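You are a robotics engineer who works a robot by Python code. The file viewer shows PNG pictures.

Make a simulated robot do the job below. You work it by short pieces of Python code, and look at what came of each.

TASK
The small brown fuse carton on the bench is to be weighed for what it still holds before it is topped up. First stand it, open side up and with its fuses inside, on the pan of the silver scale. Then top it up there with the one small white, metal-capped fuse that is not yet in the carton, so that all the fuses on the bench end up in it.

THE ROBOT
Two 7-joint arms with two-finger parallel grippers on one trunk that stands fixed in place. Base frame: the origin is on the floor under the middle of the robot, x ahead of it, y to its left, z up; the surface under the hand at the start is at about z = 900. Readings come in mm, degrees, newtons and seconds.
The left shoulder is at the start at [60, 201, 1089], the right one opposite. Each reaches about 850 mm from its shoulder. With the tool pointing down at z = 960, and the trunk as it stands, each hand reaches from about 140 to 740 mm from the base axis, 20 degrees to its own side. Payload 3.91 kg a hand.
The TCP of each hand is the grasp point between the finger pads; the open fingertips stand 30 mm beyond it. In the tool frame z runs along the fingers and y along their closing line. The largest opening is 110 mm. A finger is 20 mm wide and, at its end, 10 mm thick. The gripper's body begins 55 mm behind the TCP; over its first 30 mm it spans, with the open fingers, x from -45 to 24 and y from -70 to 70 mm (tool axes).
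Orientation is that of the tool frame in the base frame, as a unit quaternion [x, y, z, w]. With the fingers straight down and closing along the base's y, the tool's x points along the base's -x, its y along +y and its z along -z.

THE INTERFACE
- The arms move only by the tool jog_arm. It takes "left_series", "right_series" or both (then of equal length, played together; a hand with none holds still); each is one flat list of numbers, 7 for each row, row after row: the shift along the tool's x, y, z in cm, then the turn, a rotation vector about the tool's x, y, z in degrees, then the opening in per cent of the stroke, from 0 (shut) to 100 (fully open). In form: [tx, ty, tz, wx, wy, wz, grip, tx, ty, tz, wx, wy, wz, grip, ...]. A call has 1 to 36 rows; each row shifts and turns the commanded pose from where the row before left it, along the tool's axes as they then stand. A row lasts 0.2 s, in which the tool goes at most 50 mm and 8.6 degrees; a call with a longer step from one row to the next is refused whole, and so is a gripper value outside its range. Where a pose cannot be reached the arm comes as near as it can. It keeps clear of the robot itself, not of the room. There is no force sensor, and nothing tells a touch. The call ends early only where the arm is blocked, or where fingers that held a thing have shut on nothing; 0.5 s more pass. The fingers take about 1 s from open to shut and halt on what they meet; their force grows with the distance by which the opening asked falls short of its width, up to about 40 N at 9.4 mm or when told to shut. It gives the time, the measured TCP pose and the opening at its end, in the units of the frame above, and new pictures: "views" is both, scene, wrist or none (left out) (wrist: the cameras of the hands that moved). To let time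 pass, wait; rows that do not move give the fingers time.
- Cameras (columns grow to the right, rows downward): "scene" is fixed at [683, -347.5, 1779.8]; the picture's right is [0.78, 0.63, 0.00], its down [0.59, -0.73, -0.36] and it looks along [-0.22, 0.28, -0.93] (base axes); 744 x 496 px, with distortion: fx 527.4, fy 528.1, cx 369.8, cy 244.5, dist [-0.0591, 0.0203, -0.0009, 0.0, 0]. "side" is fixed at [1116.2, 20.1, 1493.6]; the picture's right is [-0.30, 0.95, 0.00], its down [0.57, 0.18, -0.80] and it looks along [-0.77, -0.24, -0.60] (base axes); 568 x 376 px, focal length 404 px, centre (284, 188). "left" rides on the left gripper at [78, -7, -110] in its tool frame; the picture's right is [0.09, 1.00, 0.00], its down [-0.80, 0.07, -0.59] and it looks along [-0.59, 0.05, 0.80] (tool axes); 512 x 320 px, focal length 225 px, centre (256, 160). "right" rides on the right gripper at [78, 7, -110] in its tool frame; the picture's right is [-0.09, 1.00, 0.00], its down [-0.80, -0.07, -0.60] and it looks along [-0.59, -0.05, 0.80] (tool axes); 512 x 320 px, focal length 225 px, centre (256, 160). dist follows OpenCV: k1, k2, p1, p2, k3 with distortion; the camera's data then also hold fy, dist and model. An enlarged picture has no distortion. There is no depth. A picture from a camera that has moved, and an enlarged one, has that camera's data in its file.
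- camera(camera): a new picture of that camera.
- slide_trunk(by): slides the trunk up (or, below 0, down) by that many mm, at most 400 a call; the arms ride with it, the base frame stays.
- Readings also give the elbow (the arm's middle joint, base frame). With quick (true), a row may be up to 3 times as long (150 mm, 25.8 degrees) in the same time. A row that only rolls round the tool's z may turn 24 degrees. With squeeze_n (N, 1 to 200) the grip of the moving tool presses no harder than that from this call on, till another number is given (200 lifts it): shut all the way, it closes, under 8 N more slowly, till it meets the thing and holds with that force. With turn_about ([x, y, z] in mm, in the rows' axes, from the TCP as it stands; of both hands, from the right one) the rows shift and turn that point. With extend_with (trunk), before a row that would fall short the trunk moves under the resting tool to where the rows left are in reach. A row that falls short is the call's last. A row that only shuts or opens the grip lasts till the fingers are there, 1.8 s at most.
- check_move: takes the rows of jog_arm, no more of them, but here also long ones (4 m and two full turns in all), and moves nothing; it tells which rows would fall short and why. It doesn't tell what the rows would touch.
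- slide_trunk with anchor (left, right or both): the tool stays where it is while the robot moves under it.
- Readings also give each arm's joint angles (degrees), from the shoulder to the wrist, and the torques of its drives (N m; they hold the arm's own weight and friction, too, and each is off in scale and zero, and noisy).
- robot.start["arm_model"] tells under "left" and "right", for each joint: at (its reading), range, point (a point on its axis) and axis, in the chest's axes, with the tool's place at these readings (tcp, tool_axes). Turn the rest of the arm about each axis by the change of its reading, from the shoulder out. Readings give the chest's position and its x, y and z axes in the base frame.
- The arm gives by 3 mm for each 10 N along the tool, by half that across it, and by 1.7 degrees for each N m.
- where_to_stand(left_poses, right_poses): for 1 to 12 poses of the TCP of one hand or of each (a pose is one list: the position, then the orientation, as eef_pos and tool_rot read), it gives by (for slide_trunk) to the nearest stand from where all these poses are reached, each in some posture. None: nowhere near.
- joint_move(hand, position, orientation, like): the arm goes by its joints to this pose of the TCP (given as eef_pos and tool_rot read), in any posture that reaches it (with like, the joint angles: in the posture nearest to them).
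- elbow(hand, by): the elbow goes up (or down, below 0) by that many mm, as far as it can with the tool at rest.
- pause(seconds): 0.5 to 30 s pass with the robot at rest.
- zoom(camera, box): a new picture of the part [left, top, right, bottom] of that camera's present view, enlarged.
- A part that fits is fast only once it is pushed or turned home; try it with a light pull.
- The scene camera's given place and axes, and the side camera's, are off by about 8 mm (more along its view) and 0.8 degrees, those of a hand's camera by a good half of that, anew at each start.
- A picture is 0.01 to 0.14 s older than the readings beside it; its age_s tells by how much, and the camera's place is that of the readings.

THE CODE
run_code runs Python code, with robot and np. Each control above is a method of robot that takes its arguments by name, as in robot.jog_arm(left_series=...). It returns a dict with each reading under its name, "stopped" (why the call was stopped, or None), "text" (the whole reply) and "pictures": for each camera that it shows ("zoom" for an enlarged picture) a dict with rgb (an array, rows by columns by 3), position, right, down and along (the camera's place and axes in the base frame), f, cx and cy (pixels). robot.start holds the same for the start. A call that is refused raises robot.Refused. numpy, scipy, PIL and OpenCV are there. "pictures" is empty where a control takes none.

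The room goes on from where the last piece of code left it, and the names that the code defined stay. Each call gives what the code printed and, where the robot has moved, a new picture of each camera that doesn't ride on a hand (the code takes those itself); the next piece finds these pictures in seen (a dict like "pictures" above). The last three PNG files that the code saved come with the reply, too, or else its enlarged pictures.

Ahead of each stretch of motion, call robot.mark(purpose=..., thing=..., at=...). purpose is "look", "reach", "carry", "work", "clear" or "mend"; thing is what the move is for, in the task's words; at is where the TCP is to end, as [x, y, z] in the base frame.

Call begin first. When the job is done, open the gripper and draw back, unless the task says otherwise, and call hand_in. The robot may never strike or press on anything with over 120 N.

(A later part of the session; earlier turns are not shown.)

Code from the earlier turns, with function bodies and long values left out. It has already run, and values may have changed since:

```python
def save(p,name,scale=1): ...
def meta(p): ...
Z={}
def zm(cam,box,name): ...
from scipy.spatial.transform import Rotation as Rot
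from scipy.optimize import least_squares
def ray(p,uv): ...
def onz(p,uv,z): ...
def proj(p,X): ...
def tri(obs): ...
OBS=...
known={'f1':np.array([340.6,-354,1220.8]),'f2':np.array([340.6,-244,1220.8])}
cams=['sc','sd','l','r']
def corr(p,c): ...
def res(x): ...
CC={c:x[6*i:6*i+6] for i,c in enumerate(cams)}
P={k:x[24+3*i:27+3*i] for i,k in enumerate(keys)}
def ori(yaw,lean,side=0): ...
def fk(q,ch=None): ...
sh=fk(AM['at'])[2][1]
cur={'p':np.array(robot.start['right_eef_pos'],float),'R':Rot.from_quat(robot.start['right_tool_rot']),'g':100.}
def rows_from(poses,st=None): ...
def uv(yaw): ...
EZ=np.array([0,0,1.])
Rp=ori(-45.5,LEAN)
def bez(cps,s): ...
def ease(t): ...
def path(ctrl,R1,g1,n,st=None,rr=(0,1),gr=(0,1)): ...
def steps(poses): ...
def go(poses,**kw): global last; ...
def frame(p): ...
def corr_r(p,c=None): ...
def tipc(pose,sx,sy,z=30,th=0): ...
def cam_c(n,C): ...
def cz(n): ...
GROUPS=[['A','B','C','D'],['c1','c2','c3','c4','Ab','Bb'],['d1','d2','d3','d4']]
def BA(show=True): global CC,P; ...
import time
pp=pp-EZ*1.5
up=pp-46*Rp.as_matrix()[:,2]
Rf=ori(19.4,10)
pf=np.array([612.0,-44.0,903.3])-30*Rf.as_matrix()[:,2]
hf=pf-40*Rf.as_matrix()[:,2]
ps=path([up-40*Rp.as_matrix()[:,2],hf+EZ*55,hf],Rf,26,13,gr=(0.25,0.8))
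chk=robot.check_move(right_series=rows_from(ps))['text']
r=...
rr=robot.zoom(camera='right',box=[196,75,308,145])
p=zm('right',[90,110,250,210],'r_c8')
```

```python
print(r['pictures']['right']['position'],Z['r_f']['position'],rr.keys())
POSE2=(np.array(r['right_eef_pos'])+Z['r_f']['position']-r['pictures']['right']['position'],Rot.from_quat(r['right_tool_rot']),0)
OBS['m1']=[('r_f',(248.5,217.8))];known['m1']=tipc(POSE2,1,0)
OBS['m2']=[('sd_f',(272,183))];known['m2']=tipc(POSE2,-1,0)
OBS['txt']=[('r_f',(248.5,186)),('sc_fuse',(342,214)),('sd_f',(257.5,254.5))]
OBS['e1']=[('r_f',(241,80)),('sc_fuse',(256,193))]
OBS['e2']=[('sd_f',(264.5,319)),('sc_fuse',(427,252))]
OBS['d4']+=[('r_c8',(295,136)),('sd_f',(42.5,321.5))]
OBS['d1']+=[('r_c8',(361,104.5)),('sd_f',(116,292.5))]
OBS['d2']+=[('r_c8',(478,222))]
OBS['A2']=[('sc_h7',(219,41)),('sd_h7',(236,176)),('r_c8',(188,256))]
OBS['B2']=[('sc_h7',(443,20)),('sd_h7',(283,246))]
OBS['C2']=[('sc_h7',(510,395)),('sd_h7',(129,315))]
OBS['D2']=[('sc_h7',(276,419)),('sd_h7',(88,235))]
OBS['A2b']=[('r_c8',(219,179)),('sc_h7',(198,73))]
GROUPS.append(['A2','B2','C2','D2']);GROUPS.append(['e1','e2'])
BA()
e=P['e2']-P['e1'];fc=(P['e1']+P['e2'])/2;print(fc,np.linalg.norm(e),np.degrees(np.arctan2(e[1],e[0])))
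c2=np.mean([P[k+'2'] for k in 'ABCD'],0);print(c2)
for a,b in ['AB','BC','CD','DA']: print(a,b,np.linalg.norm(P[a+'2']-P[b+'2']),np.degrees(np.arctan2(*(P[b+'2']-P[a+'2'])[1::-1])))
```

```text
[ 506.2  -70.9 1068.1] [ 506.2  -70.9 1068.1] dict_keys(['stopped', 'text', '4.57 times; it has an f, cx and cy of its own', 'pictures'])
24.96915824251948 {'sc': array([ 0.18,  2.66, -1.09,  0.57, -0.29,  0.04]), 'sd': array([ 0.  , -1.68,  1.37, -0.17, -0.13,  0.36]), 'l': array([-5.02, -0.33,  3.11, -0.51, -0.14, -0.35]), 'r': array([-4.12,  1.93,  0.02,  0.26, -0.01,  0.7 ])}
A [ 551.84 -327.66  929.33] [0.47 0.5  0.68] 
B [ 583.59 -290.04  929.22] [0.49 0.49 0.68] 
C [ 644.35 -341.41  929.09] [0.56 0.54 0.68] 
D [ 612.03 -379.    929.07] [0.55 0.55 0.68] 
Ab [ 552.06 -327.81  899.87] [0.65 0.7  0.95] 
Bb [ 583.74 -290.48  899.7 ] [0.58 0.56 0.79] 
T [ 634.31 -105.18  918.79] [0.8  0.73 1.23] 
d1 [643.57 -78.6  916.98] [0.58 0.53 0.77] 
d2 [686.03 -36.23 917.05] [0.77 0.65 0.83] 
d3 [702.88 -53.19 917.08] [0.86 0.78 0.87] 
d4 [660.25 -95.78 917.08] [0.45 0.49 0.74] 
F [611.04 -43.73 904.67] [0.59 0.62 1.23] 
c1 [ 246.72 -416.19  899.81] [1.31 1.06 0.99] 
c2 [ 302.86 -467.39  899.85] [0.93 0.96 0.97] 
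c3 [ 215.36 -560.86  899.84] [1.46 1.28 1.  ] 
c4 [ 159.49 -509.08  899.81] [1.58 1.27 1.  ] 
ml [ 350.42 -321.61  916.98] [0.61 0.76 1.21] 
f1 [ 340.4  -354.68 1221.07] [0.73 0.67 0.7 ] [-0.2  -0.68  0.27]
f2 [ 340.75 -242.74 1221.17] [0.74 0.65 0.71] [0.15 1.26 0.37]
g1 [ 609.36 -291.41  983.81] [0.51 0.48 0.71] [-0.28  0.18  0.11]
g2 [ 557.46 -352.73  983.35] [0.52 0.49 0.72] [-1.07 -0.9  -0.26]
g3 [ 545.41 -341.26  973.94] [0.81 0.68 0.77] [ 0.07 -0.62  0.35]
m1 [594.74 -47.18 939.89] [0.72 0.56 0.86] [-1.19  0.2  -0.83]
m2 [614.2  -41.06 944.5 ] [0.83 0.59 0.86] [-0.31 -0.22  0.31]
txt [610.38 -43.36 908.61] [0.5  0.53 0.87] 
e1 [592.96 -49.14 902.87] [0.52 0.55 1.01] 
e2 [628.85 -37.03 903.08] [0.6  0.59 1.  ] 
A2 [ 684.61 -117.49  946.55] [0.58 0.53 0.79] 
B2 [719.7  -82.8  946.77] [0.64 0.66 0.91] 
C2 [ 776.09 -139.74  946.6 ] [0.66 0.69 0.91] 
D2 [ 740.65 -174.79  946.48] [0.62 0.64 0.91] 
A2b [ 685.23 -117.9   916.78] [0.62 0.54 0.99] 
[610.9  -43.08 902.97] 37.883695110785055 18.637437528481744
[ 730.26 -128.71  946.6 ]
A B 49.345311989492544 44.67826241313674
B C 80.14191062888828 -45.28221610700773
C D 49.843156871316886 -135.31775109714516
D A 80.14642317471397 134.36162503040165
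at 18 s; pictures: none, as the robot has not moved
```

```python
EP={'r_carton':0,'r_mark':0,'f1':0,'f2':0,'r_c2':1,'g1':1,'g2':1,'g3':1,'r_c5':2,'r_f':3,'r_c8':3,'m1':3,'m2':3}
def BA2(show=()):
    global CC,P,OFF
    keys=list(OBS);ne=max(EP.values())+1;b=24+6*ne
    def res(x):
        C={c:x[6*i:6*i+6] for i,c in enumerate(cams)};O=x[24:b].reshape(-1,6);X={k:x[b+3*i:b+3+3*i] for i,k in enumerate(keys)}
        cs={n:cam_c(n,C) for n in {n for k in keys for n,_ in OBS[k]}};r=[]
        for n in cs:
            if n in EP: cs[n]=corr(cs[n],O[EP[n]])
        for k in keys:
            for n,u_ in OBS[k]: r+=list((proj(cs[n],X[k])-u_)/1.5)
            if k in known: r+=list((X[k]-known[k]-O[EP[k]][:3]-np.cross(np.radians(O[EP[k]][3:]),[100,0,-120]))/0.4)
        for c in cams:
            s=(6,0.55) if c in('sc','sd') else (3,0.4)
            r+=list(C[c][:3]/s[0])+list(C[c][3:]/s[1])
        r+=list(O[:,:3].ravel()/0.7)+list(O[:,3:].ravel()/0.1)
        for g in GROUPS:
            z=np.array([X[k][2] for k in g]); r+=list((z-z.mean())/0.3)
        r.append((X['e1'][2]-X['Ab'][2]-5.0)/0.3);r.append((X['A2'][2]-X['A'][2]-X['A2b'][2]+X['Ab'][2])/0.3)
        return np.array(r)
    x0=np.concatenate([CC[c] for c in cams]+[np.zeros(6*ne)]+[P[k] if k in P else known[k] if k in known else tri(OBS[k])[0] for k in keys])
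    s=least_squares(res,x0);x=s.x
    CC={c:x[6*i:6*i+6] for i,c in enumerate(cams)};OFF=x[24:b].reshape(-1,6);P={k:x[b+3*i:b+3+3*i] for i,k in enumerate(keys)}
    print(s.cost,CC);print(OFF)
    for k in show:print(k,P[k],P[k]-known[k] if k in known else '')
BA2(['Ab','A','A2','A2b','d1','F','txt','e1','e2','m1','m2'])
e=P['e2']-P['e1'];fc=(P['e1']+P['e2'])/2;print(fc,np.linalg.norm(e),np.degrees(np.arctan2(e[1],e[0])))
tipnow=(P['m1']+P['m2'])/2;print('tip',tipnow,'cmd tip',cur['p']+30*cur['R'].as_matrix()[:,2])
c2=np.mean([P[k+'2'] for k in 'ABCD'],0);print(c2)
```

```text
37.26797443509865 {'sc': array([-0.73,  1.12, -3.33,  0.71, -0.33, -0.06]), 'sd': array([-0.79, -4.44,  0.18, -0.01, -0.1 ,  0.27]), 'l': array([-4.36, -0.7 ,  2.22, -0.4 , -0.24, -0.47]), 'r': array([-2.67,  1.89,  0.34,  0.38,  0.19,  0.59])}
[[ 0.56  0.42 -0.11 -0.02 -0.05  0.03]
 [-0.31  0.23 -0.5   0.09  0.04  0.07]
 [-0.2  -0.09  0.03 -0.    0.01 -0.01]
 [ 0.21 -0.48  0.51 -0.03 -0.02 -0.02]]
Ab [ 552.35 -327.18  899.68] 
A [ 551.98 -326.93  929.38] 
A2 [ 684.78 -117.64  947.37] 
A2b [ 685.39 -118.    917.69] 
d1 [643.99 -78.74 917.99] 
F [611.55 -43.81 905.63] 
txt [610.97 -43.58 909.81] 
e1 [593.47 -49.41 904.55] 
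e2 [629.43 -37.28 904.53] 
m1 [595.68 -47.53 940.97] [-0.26 -0.15  0.25]
m2 [614.57 -41.42 944.93] [ 0.06 -0.59  0.74]
[611.45 -43.35 904.54] 37.9437654891817 18.63594149452501
tip [605.13 -44.48 942.95] cmd tip [605.45 -46.31 942.69]
[ 730.26 -128.87  947.36]
at 18 s; pictures: none, as the robot has not moved
```

```python
Rf=ori(18.8,10);pf=np.array([611.7,-44.8,902.2])-30*Rf.as_matrix()[:,2]
robot.mark(purpose='reach',thing='small white metal-capped fuse',at=[float(v) for v in pf])
r=go(path([pf],Rf,22,5))
print('tip',np.array(r['right_eef_pos'])+Rot.from_quat(r['right_tool_rot']).apply([0,0,30]))
p=zm('right',[196,95,308,165],'r_f2');save(p,'r_f2.png',2)
zm('side',[295,245,385,305],'sd_f2');zm('left',[190,125,270,175],'l_f2');
```

```text
max step (np.float64(11.77546269019184), np.float64(0.15924611797497423))
stopped None t 19.9 pos [607.1, -45.3, 931.5] err [ 0.33  1.18 -0.24] rot err [-0.1   0.33  0.15] grip 25.3
[-2.7, 60.2, 26.0, 69.7, -49.8, 59.1, 24.0] [-6.09, -19.45, 2.31, -5.82, -0.04, -0.35, -0.07] [354.9, -247.1, 1250.2] [2.4, -0.8, 1088.5]
tip [611.86 -43.66 901.92]
r_f2 (320, 512, 3) {'position': array([ 513.6,  -70.8, 1026.6]), 'right': array([-0.24,  0.97,  0.01]), 'down': array([0.67, 0.16, 0.72]), 'along': array([ 0.7 ,  0.18, -0.69]), 'f': 1029.7, 'cx': 274.3, 'cy': 297.1, 'age_s': 0.027}
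sd_f2 (376, 568, 3) {'position': array([1116.2,   20.1, 1493.6]), 'right': array([-0.3 ,  0.95,  0.  ]), 'down': array([ 0.57,  0.18, -0.8 ]), 'along': array([-0.77, -0.24, -0.6 ]), 'f': 2530.8, 'cx': -66.9, 'cy': -357.2, 'age_s': 0.07}
l_f2 (320, 512, 3) {'position': array([ 300.6,   -3.1, 1351.3]), 'right': array([-0.09,  1.  ,  0.  ]), 'down': array([0.8 , 0.07, 0.59]), 'along': array([ 0.59,  0.05, -0.81]), 'f': 1441.6, 'cx': 422.4, 'cy': 224.0, 'age_s': 0.047}
at 20 s; pictures: scene, side, r_f2.png, sd_f2.png, l_f2.png
```

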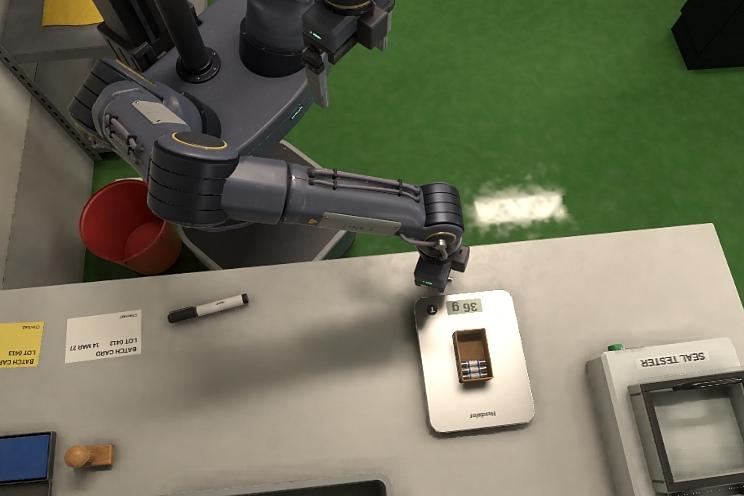

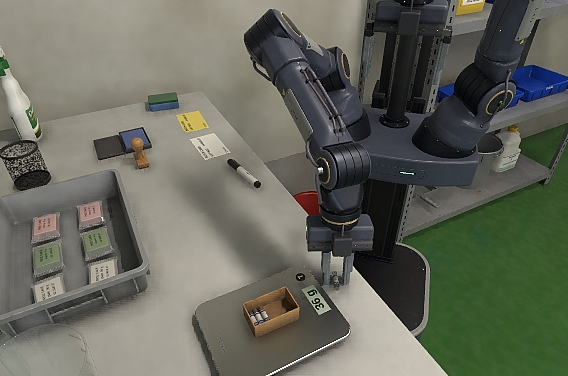

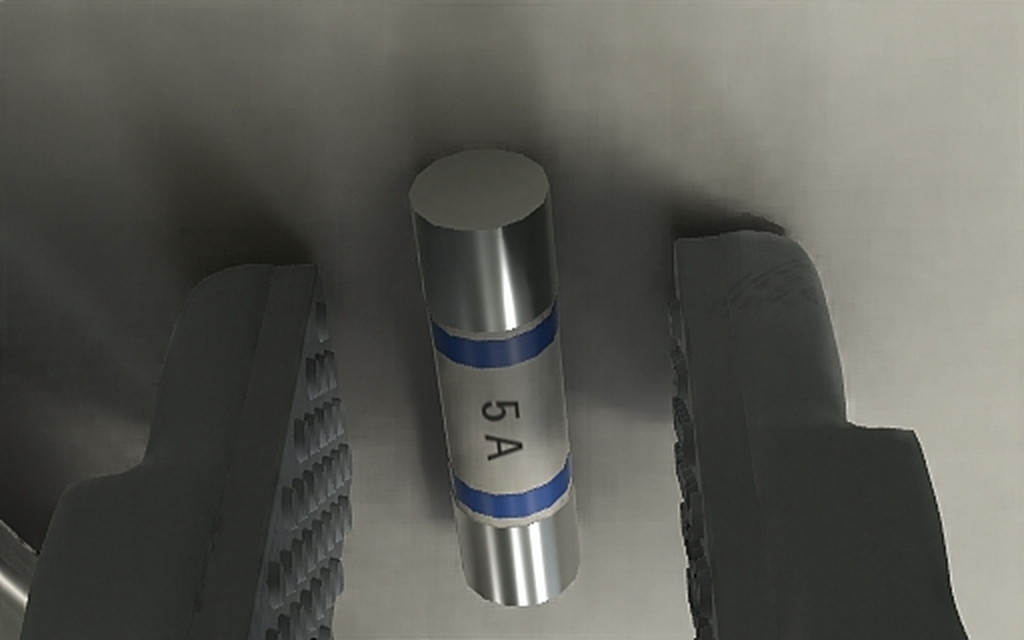

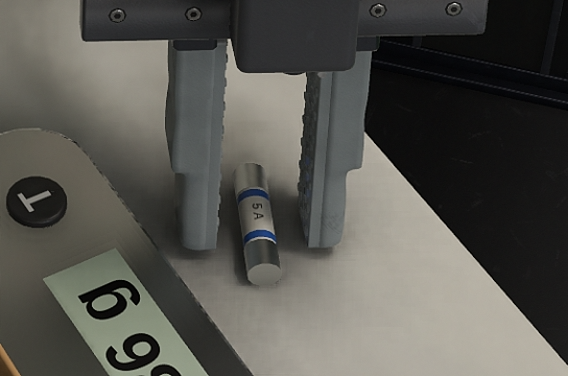

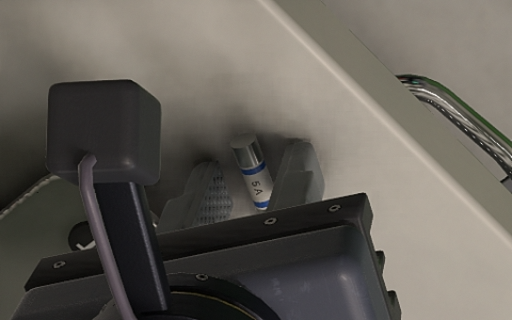

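```python
robot.mark(purpose='reach',thing='small white metal-capped fuse',at=[float(v) for v in pf])
r=go([(pf,Rf,0)],squeeze_n=9)
p=zm('right',[196,95,308,165],'r_f3');save(p,'r_f3.png',2)
zm('side',[295,245,385,305],'sd_f3');
POSE3=(np.array(r['right_eef_pos']),Rot.from_quat(r['right_tool_rot']),0)
U2,V2=uv(-45.4)
p=cz('sc_h7')
for u_ in [(269,293),(444,280),(276,340),(453,325),(284,385),(461,371)]:
    X=onz(p,u_,925)-c2;print('fuse end',X@U2,X@V2)
for u_ in [(230,51),(436,32),(499,384),(286,405)]:
    X=onz(p,u_,947.3)-c2;print('inner',X@U2,X@V2)
```

```text
max step (np.float64(0.0), np.float64(1.6028458415472804e-15))
stopped None t 21.4 pos [607.6, -44.9, 931.6] err [ 0.83  1.58 -0.14] rot err [-0.02 -0.13  0.16] grip 9.4
[-2.7, 60.1, 25.9, 69.9, -50.0, 58.7, 24.2] [-6.56, -18.4, 2.24, -6.5, -0.04, -0.22, -0.06] [354.5, -246.0, 1251.8] [2.4, -0.8, 1088.5]
r_f3 (320, 512, 3) {'position': array([ 513.6,  -68.7, 1025.2]), 'right': array([-0.24,  0.97,  0.01]), 'down': array([0.67, 0.16, 0.73]), 'along': array([ 0.7 ,  0.19, -0.69]), 'f': 1029.7, 'cx': 274.3, 'cy': 297.1, 'age_s': 0.045}
sd_f3 (376, 568, 3) {'position': array([1116.2,   20.1, 1493.6]), 'right': array([-0.3 ,  0.95,  0.  ]), 'down': array([ 0.57,  0.18, -0.8 ]), 'along': array([-0.77, -0.24, -0.6 ]), 'f': 2530.8, 'cx': -66.9, 'cy': -357.2, 'age_s': 0.087}
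fuse end 11.331757960221653 -17.956770815033458
fuse end 12.287147727373684 20.541658616819806
fuse end 21.402236001741688 -18.071756953351365
fuse end 21.992484041236214 20.7696495232075
fuse end 30.990383538787334 -17.901628498471233
fuse end 31.805529850775816 20.741910005028156
inner -37.72511607393636 -22.42836775886101
inner -37.51524976814236 22.870811515535017
inner 37.566734622718045 22.795603932181088
inner 37.44543432135693 -22.579841585358714
at 21 s; pictures: scene, side, r_f3.png, sd_f3.png
```

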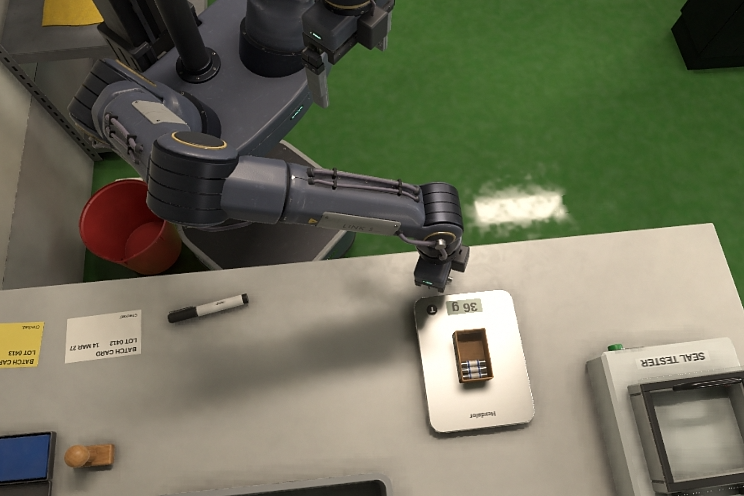

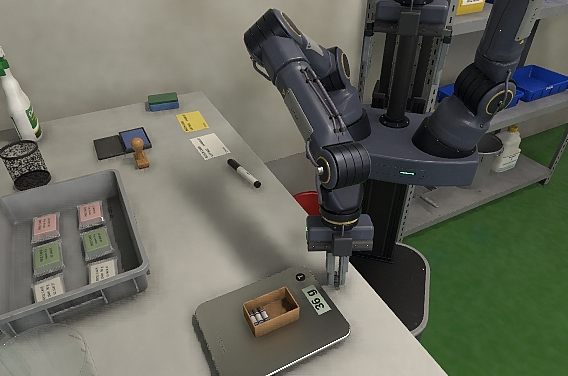

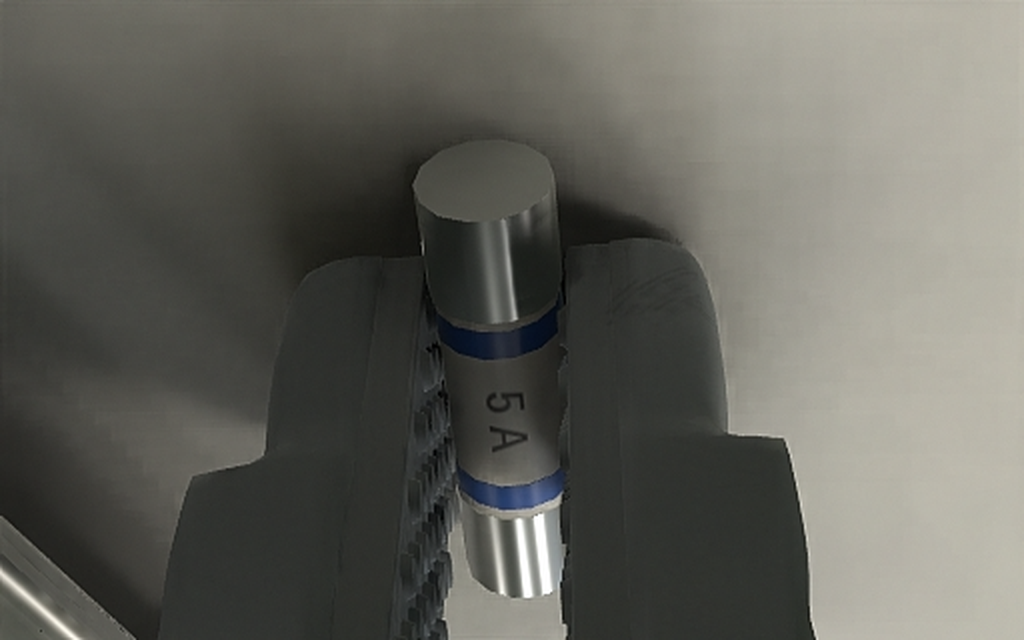

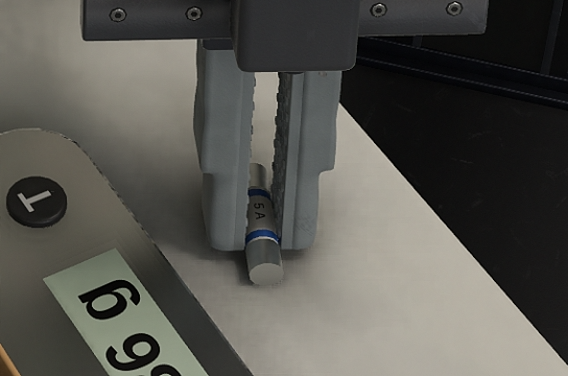

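```python
n1=onz(cz('r_f3'),(242,90),904.3);Uf,_=uv(18.8)
f_tool=POSE3[1].inv().apply(n1+19*Uf-POSE3[0]);print('fuse in tool',f_tool, POSE3[1].inv().apply(fc-POSE3[0]))
f_tool=np.array([0.6,0,27.4])
Rd=ori(44.6,13)
tgt=c2-14.5*U2;tgt[2]=917.6+2.3+5.15+1.0
pd=tgt-Rd.apply(f_tool)-np.array([0,1.0,0])
hd=pd+EZ*38
ps=path([pf+EZ*85,hd+EZ*42+np.array([-25,15,0]),hd],Rd,0,13,rr=(0.15,0.9))
for a in ps:
    X=a[0]+a[1].apply(f_tool);print(X,round((X-c2)@U2),round((X-c2)@V2),round(np.linalg.norm(a[0]-205*a[1].as_matrix()[:,2]-sh)))
chk=robot.check_move(right_series=rows_from(ps+[(pd,Rd,0)]))['text'];print(chk)
if 'every row' in chk:
    robot.mark(purpose='carry',thing='small white metal-capped fuse',at=[float(v) for v in pd])
    r=go(ps)
    p=zm('right',[168,55,328,155],'r_d1');save(p,'r_d1.png',2)
    zm('scene',[425,325,525,392],'sc_d1');zm('side',[230,270,335,340],'sd_d1');
```

```text
fuse in tool [ 0.93  1.31 27.56] [ 0.67  0.25 27.37]
[610.82 -45.21 909.72] -143 -26 535
[611.56 -45.75 918.97] -143 -26 537
[614.01 -47.37 931.79] -140 -26 540
[619.42 -51.08 946.8 ] -133 -24 545
[628.77 -57.57 961.75] -122 -22 554
[641.9  -66.74 974.2 ] -106 -19 567
[657.52 -77.62 982.48] -88 -16 581
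[673.87 -88.94 986.06] -68 -12 595
[689.26 -99.46 985.19] -50 -9 608
[ 702.2  -108.14  980.73] -34 -5 619
[ 711.66 -114.29  974.28] -23 -3 627
[ 717.41 -117.9   968.03] -17 -1 631
[ 720.08 -119.54  964.05] -14 -1 633
every row is in reach
max step (np.float64(20.92779269765494), np.float64(3.551394224262404))
stopped None t 24.4 pos [717.4, -123.0, 991.3] err [1.29 0.46 0.42] rot err [-0.14 -0.2  -0.17] grip 9.4
[0.0, 71.3, 33.4, 27.8, -44.8, 78.8, -29.2] [-7.39, -21.99, 1.04, -5.98, 0.13, -0.4, -0.04] [380.3, -238.5, 1190.9] [2.6, -0.9, 1088.5]
r_d1 (320, 512, 3) {'position': array([ 639.2, -188.2, 1082.4]), 'right': array([-0.63,  0.77,  0.02]), 'down': array([0.51, 0.4 , 0.76]), 'along': array([ 0.58,  0.49, -0.65]), 'f': 720.8, 'cx': 281.6, 'cy': 336.0, 'age_s': 0.046}
sc_d1 (500, 744, 3) {'position': array([ 683. , -347.5, 1779.8]), 'right': array([0.78, 0.63, 0.  ]), 'down': array([ 0.59, -0.73, -0.36]), 'along': array([-0.22,  0.28, -0.93]), 'f': 3864.7, 'cx': -405.5, 'cy': -590.6, 'age_s': 0.07}
sd_d1 (376, 568, 3) {'position': array([1116.2,   20.1, 1493.6]), 'right': array([-0.3 ,  0.95,  0.  ]), 'down': array([ 0.57,  0.18, -0.8 ]), 'along': array([-0.77, -0.24, -0.6 ]), 'f': 2169.2, 'cx': 292.1, 'cy': -440.5, 'age_s': 0.089}
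at 24 s; pictures: scene, side, r_d1.png, sc_d1.png, sd_d1.png
```

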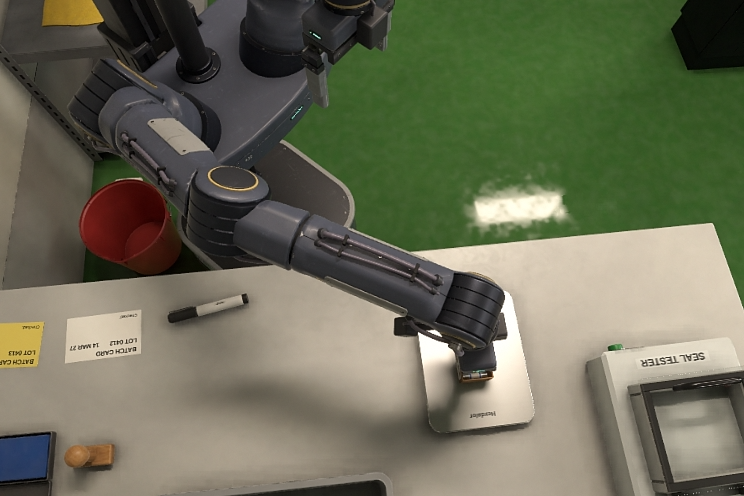

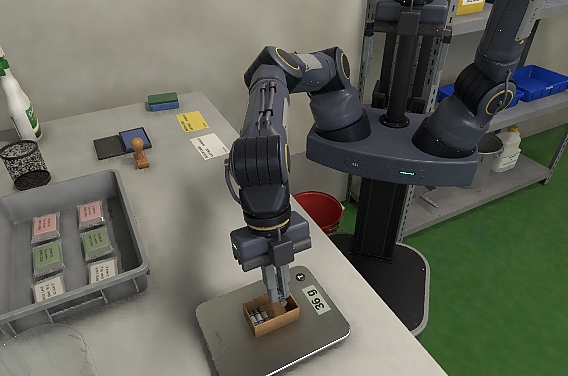

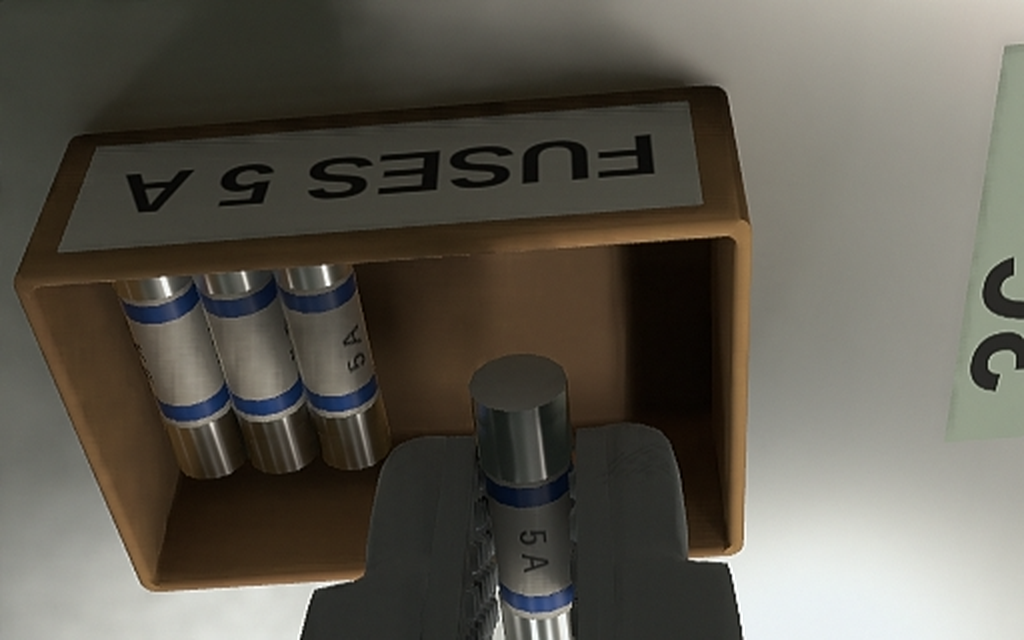

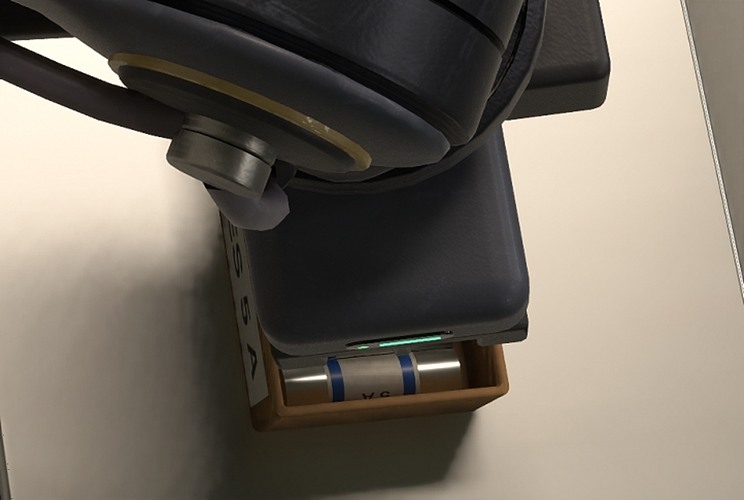

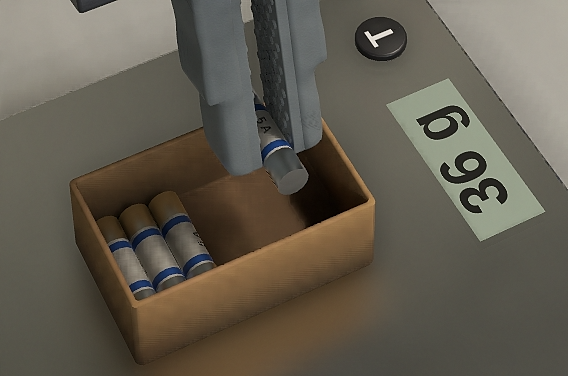

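```python
POSE4=(np.array(r['right_eef_pos']),Rot.from_quat(r['right_tool_rot']),0)
p=cz('r_d1')
for k,u_ in {'A2':(376,111),'B2':(372,277),'C2':(73,296),'D2':(6,139.5),'A2b':(362,42)}.items():
    print(k,proj(p,P[k]),u_,onz(p,u_,P[k][2])-P[k])
ax=POSE3[1].inv().apply(Uf)
fcen=POSE4[0]+POSE4[1].apply(f_tool);fa=POSE4[1].apply(ax)
print('fuse uvz',(fcen-c2)@U2,(fcen-c2)@V2,fcen[2])
print('near end',proj(p,fcen-19*fa),(259.5,191));print('far end',proj(cz('sd_d1'),fcen+19*fa),(292.5,181))
Z['a']=cz('r_d1');Z['b']=cz('sd_d1')
X,e_=tri([('a',(267,276)),('b',(264,124))]);print('text',(X-c2)@U2,(X-c2)@V2,X[2],e_)
X=onz(cz('sd_d1'),(292.5,181),(fcen+19*fa)[2]);print((X-c2)@U2,(X-c2)@V2)
X=onz(cz('r_d1'),(259.5,191),(fcen-19*fa)[2]);print((X-c2)@U2,(X-c2)@V2)
```

```text
A2 [378.54 108.02] (376, 111) [0.85 0.1  0.  ]
B2 [374.54 275.78] (372, 277) [ 0.75 -0.19  0.  ]
C2 [ 74.02 296.65] (73, 296) [-0.04 -0.31  0.  ]
D2 [  5.41 136.14] (6, 139.5) [0.73 0.47 0.  ]
A2b [362.17  40.16] (362, 42) [0.37 0.3  0.  ]
fuse uvz -13.080440156793182 0.559987830488963 964.4719320510885
near end [254.5  188.92] (259.5, 191)
far end [289.35 184.53] (292.5, 181)
text -14.21341723799699 -0.06431945969107744 970.2797736335623 [0.27 0.27]
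-14.382496040653997 18.871919078143314
-14.141332989253769 -17.777935383137184
at 24 s; pictures: none, as the robot has not moved
```

```python
pd=pd-EZ*0.4-0.4*U2
robot.mark(purpose='carry',thing='small white metal-capped fuse',at=[float(v) for v in pd])
r=go(path([pd],Rd,0,7))
print(np.array(r['right_eef_pos'])+Rot.from_quat(r['right_tool_rot']).apply(f_tool))
p=zm('right',[150,75,342,195],'r_d2');save(p,'r_d2.png',2)
zm('side',[230,270,335,340],'sd_d2');
```

```text
max step (np.float64(7.933416328639216), np.float64(6.714685963114266e-15))
stopped None t 26.2 pos [715.7, -121.8, 954.7] err [-0.13  1.38  2.22] rot err [-0.25 -0.25 -0.18] grip 9.4
[1.9, 72.7, 32.4, 32.0, -44.9, 73.8, -28.0] [-6.48, -20.39, 1.1, -5.89, 0.19, -0.34, -0.11] [383.1, -246.6, 1181.3] [2.5, -0.9, 1088.5]
[ 719.8  -118.01  927.87]
r_d2 (320, 512, 3) {'position': array([ 638. , -187.5, 1044.5]), 'right': array([-0.63,  0.77,  0.02]), 'down': array([0.51, 0.4 , 0.76]), 'along': array([ 0.58,  0.49, -0.65]), 'f': 600.7, 'cx': 282.7, 'cy': 226.7, 'age_s': 0.047}
sd_d2 (376, 568, 3) {'position': array([1116.2,   20.1, 1493.6]), 'right': array([-0.3 ,  0.95,  0.  ]), 'down': array([ 0.57,  0.18, -0.8 ]), 'along': array([-0.77, -0.24, -0.6 ]), 'f': 2169.2, 'cx': 292.1, 'cy': -440.5, 'age_s': 0.09}
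at 26 s; pictures: scene, side, r_d2.png, sd_d2.png
```

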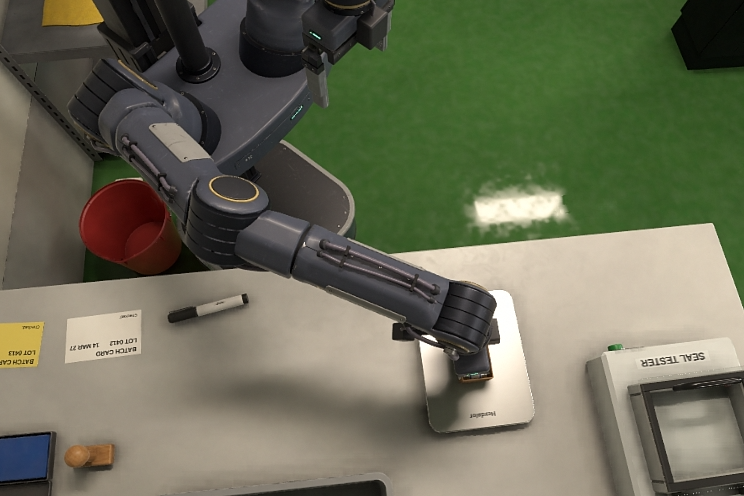

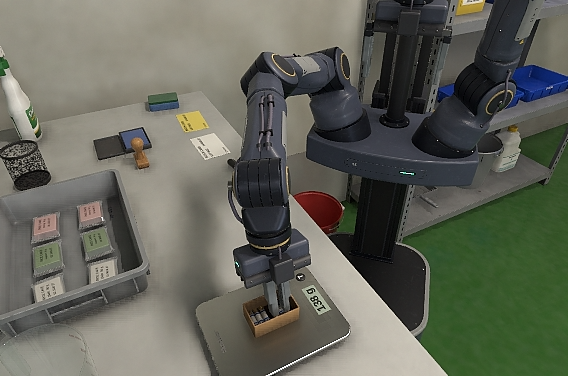

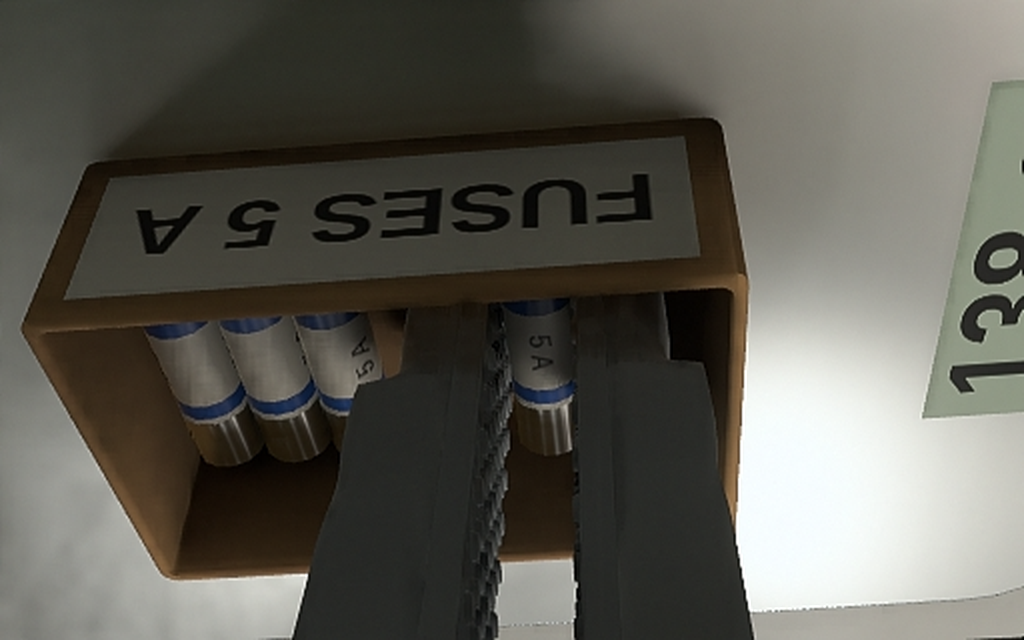

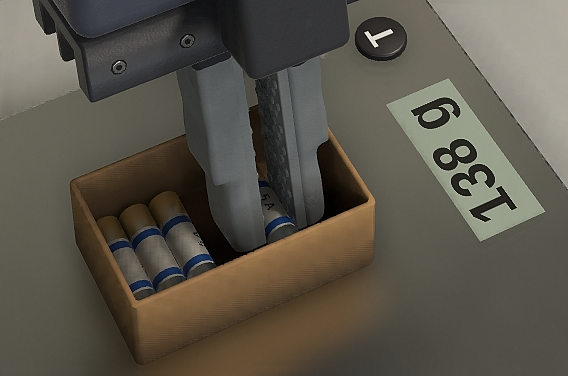

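```python
end=np.array([625,-185,1075.])
robot.mark(purpose='clear',thing='small white metal-capped fuse',at=[float(v) for v in end])
r=go([(pd,Rd,13.5)])
if r['right_grip_width']>12.5:
    ps=path([pd+EZ*70-4*V2,pd+EZ*105-8*V2,end],ori(35,13),60,14,rr=(0.5,1),gr=(0.5,0.95))
    for a in ps:
        X=a[0]+a[1].apply([0,0,30]);print(X,round((X-c2)@U2,1),round((X-c2)@V2,1),round(a[2]),round(np.linalg.norm(a[0]-205*a[1].as_matrix()[:,2]-sh)))
    chk=robot.check_move(right_series=rows_from(ps))['text'];print(chk)
p=zm('right',[150,75,342,195],'r_d3');save(p,'r_d3.png',2)
zm('side',[230,270,335,340],'sd_d3');
```

```text
max step (np.float64(0.0), np.float64(0.0))
stopped None t 26.8 pos [716.3, -121.6, 952.7] err [0.47 1.58 0.22] rot err [-0.19 -0.12 -0.02] grip 15.0
[1.9, 72.8, 32.5, 31.8, -44.8, 74.0, -28.4] [-6.69, -21.78, 1.07, -5.13, 0.12, -0.34, -0.06] [384.8, -246.2, 1179.1] [2.5, -0.9, 1088.5]
[ 720.45 -118.62  927.8 ] -14.2 0.2 14 628
[ 720.08 -118.98  936.  ] -14.2 -0.3 14 629
[ 719.43 -119.58  947.56] -14.2 -1.2 14 630
[ 718.18 -120.62  962.  ] -14.4 -2.8 14 630
[ 715.58 -122.6   978.55] -14.8 -6.1 14 631
[ 710.29 -126.4   995.84] -15.8 -12.5 14 629
[ 701.02 -132.79 1011.48] -17.7 -23.6 14 623
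[ 688.51 -141.37 1023.38] -20.4 -38.5 21 613
[ 674.86 -150.7  1031.6 ] -23.4 -54.8 28 601
[ 661.73 -159.67 1037.17] -26.2 -70.4 36 589
[ 650.17 -167.59 1040.93] -28.7 -84.2 43 578
[ 640.85 -174.   1043.43] -30.6 -95.4 50 569
[ 634.21 -178.58 1044.98] -32.0 -103.3 58 563
[ 630.53 -181.13 1045.77] -32.8 -107.7 60 559
every row is in reach
r_d3 (320, 512, 3) {'position': array([ 637.9, -187.6, 1043.3]), 'right': array([-0.64,  0.77,  0.02]), 'down': array([0.51, 0.4 , 0.76]), 'along': array([ 0.58,  0.49, -0.65]), 'f': 600.7, 'cx': 282.7, 'cy': 226.7, 'age_s': 0.048}
sd_d3 (376, 568, 3) {'position': array([1116.2,   20.1, 1493.6]), 'right': array([-0.3 ,  0.95,  0.  ]), 'down': array([ 0.57,  0.18, -0.8 ]), 'along': array([-0.77, -0.24, -0.6 ]), 'f': 2169.2, 'cx': 292.1, 'cy': -440.5, 'age_s': 0.09}
at 27 s; pictures: scene, side, r_d3.png, sd_d3.png
```

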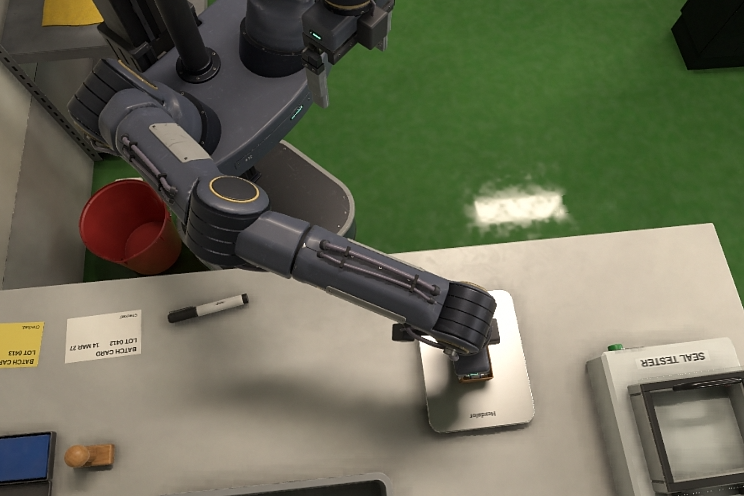

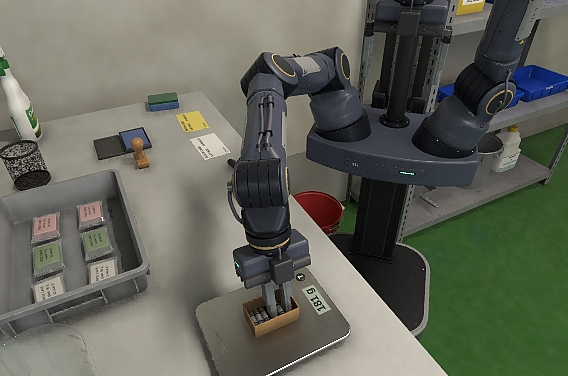

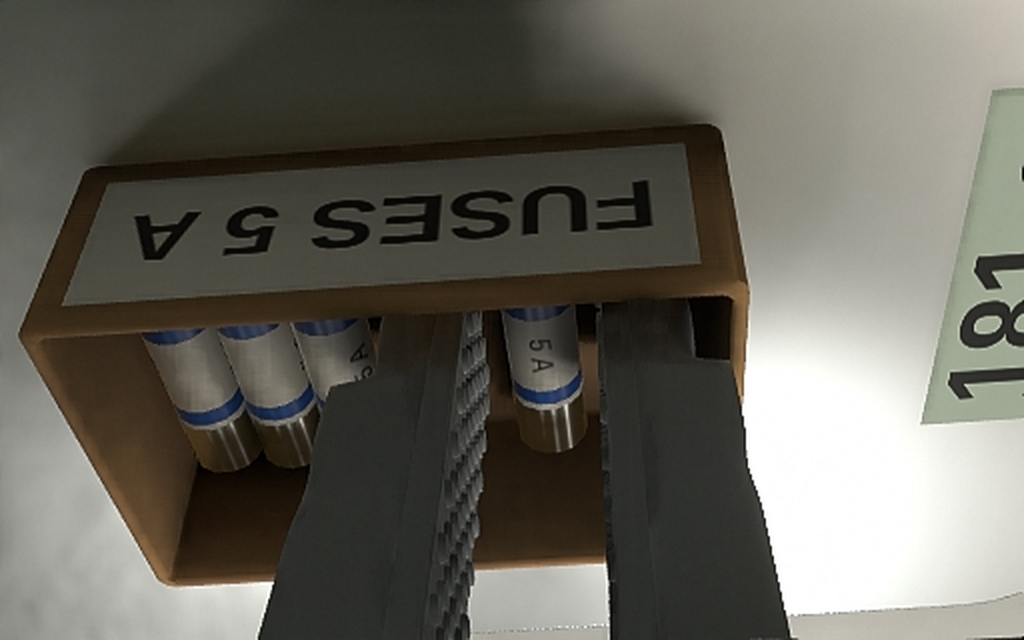

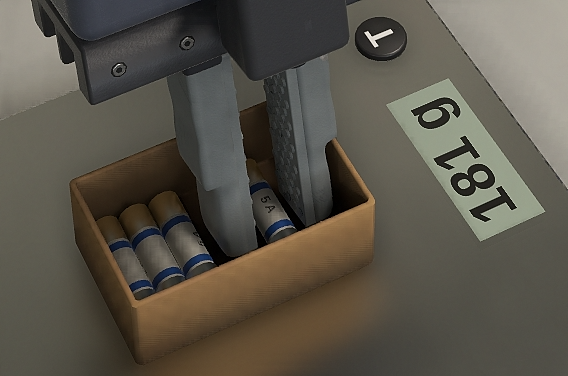

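```python
ps=path([pd+EZ*70-4*V2,pd+EZ*105-8*V2,end],ori(35,13),100,14,rr=(0.5,1),gr=(0.45,0.9))
robot.mark(purpose='clear',thing='small brown fuse carton',at=[float(v) for v in end])
r=go(ps)
time.sleep(1.0)
zm('scene',[395,280,565,440],'sc_end');zm('side',[225,260,350,345],'sd_end');
```

```text
max step (np.float64(19.292168596874227), np.float64(1.8302920081597955))
stopped None t 30.0 pos [624.5, -183.5, 1074.7] err [-0.5  1.5 -0.3] rot err [-0.06 -0.14 -0.22] grip 110.0
[12.6, 45.9, 37.6, 62.4, -42.6, 74.2, -12.2] [-6.11, -17.77, 2.34, -6.9, 0.2, -0.29, -0.12] [294.8, -333.7, 1291.7] [2.2, -1.2, 1088.7]
sc_end (500, 744, 3) {'position': array([ 683. , -347.5, 1779.8]), 'right': array([0.78, 0.63, 0.  ]), 'down': array([ 0.59, -0.73, -0.36]), 'along': array([-0.22,  0.28, -0.93]), 'f': 1618.3, 'cx': 28.9, 'cy': -108.9, 'age_s': 0.072}
sd_end (376, 568, 3) {'position': array([1116.2,   20.1, 1493.6]), 'right': array([-0.3 ,  0.95,  0.  ]), 'down': array([ 0.57,  0.18, -0.8 ]), 'along': array([-0.77, -0.24, -0.6 ]), 'f': 1786.4, 'cx': 268.5, 'cy': -318.5, 'age_s': 0.092}
at 30 s; pictures: scene, side, sc_end.png, sd_end.png
```

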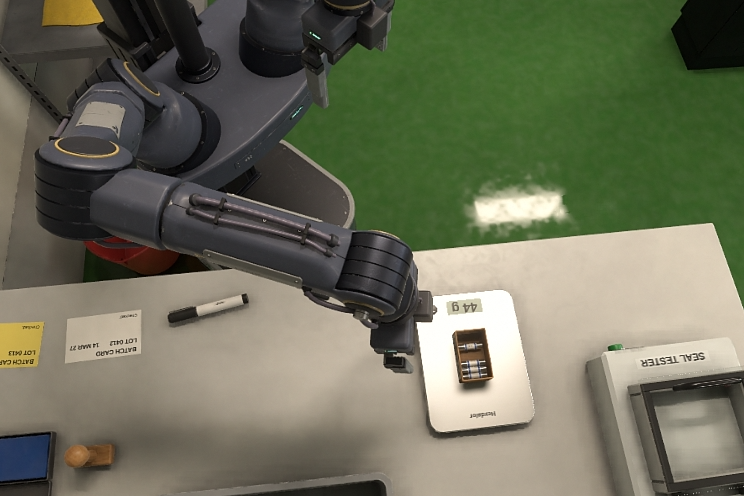

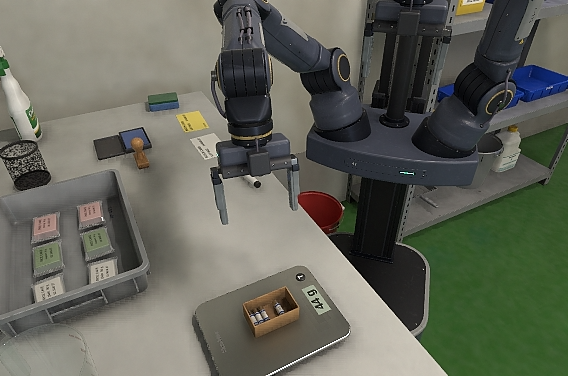

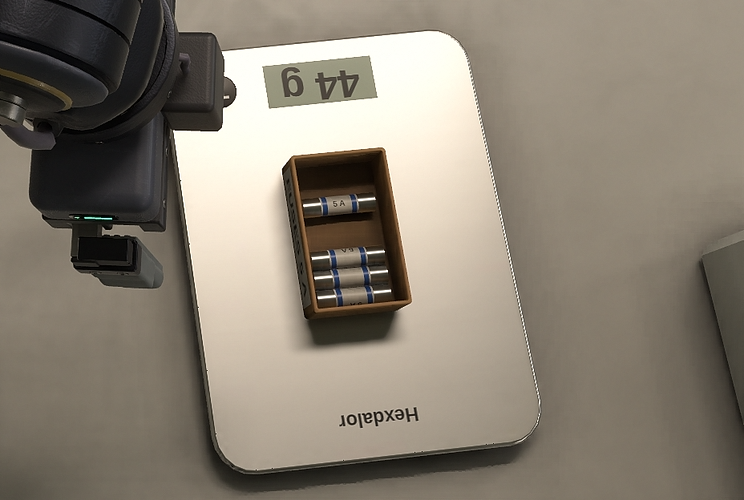

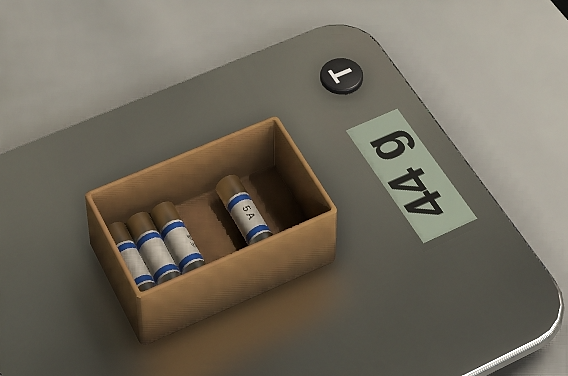

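Request:
hand_in()

```text
Handed in.
```

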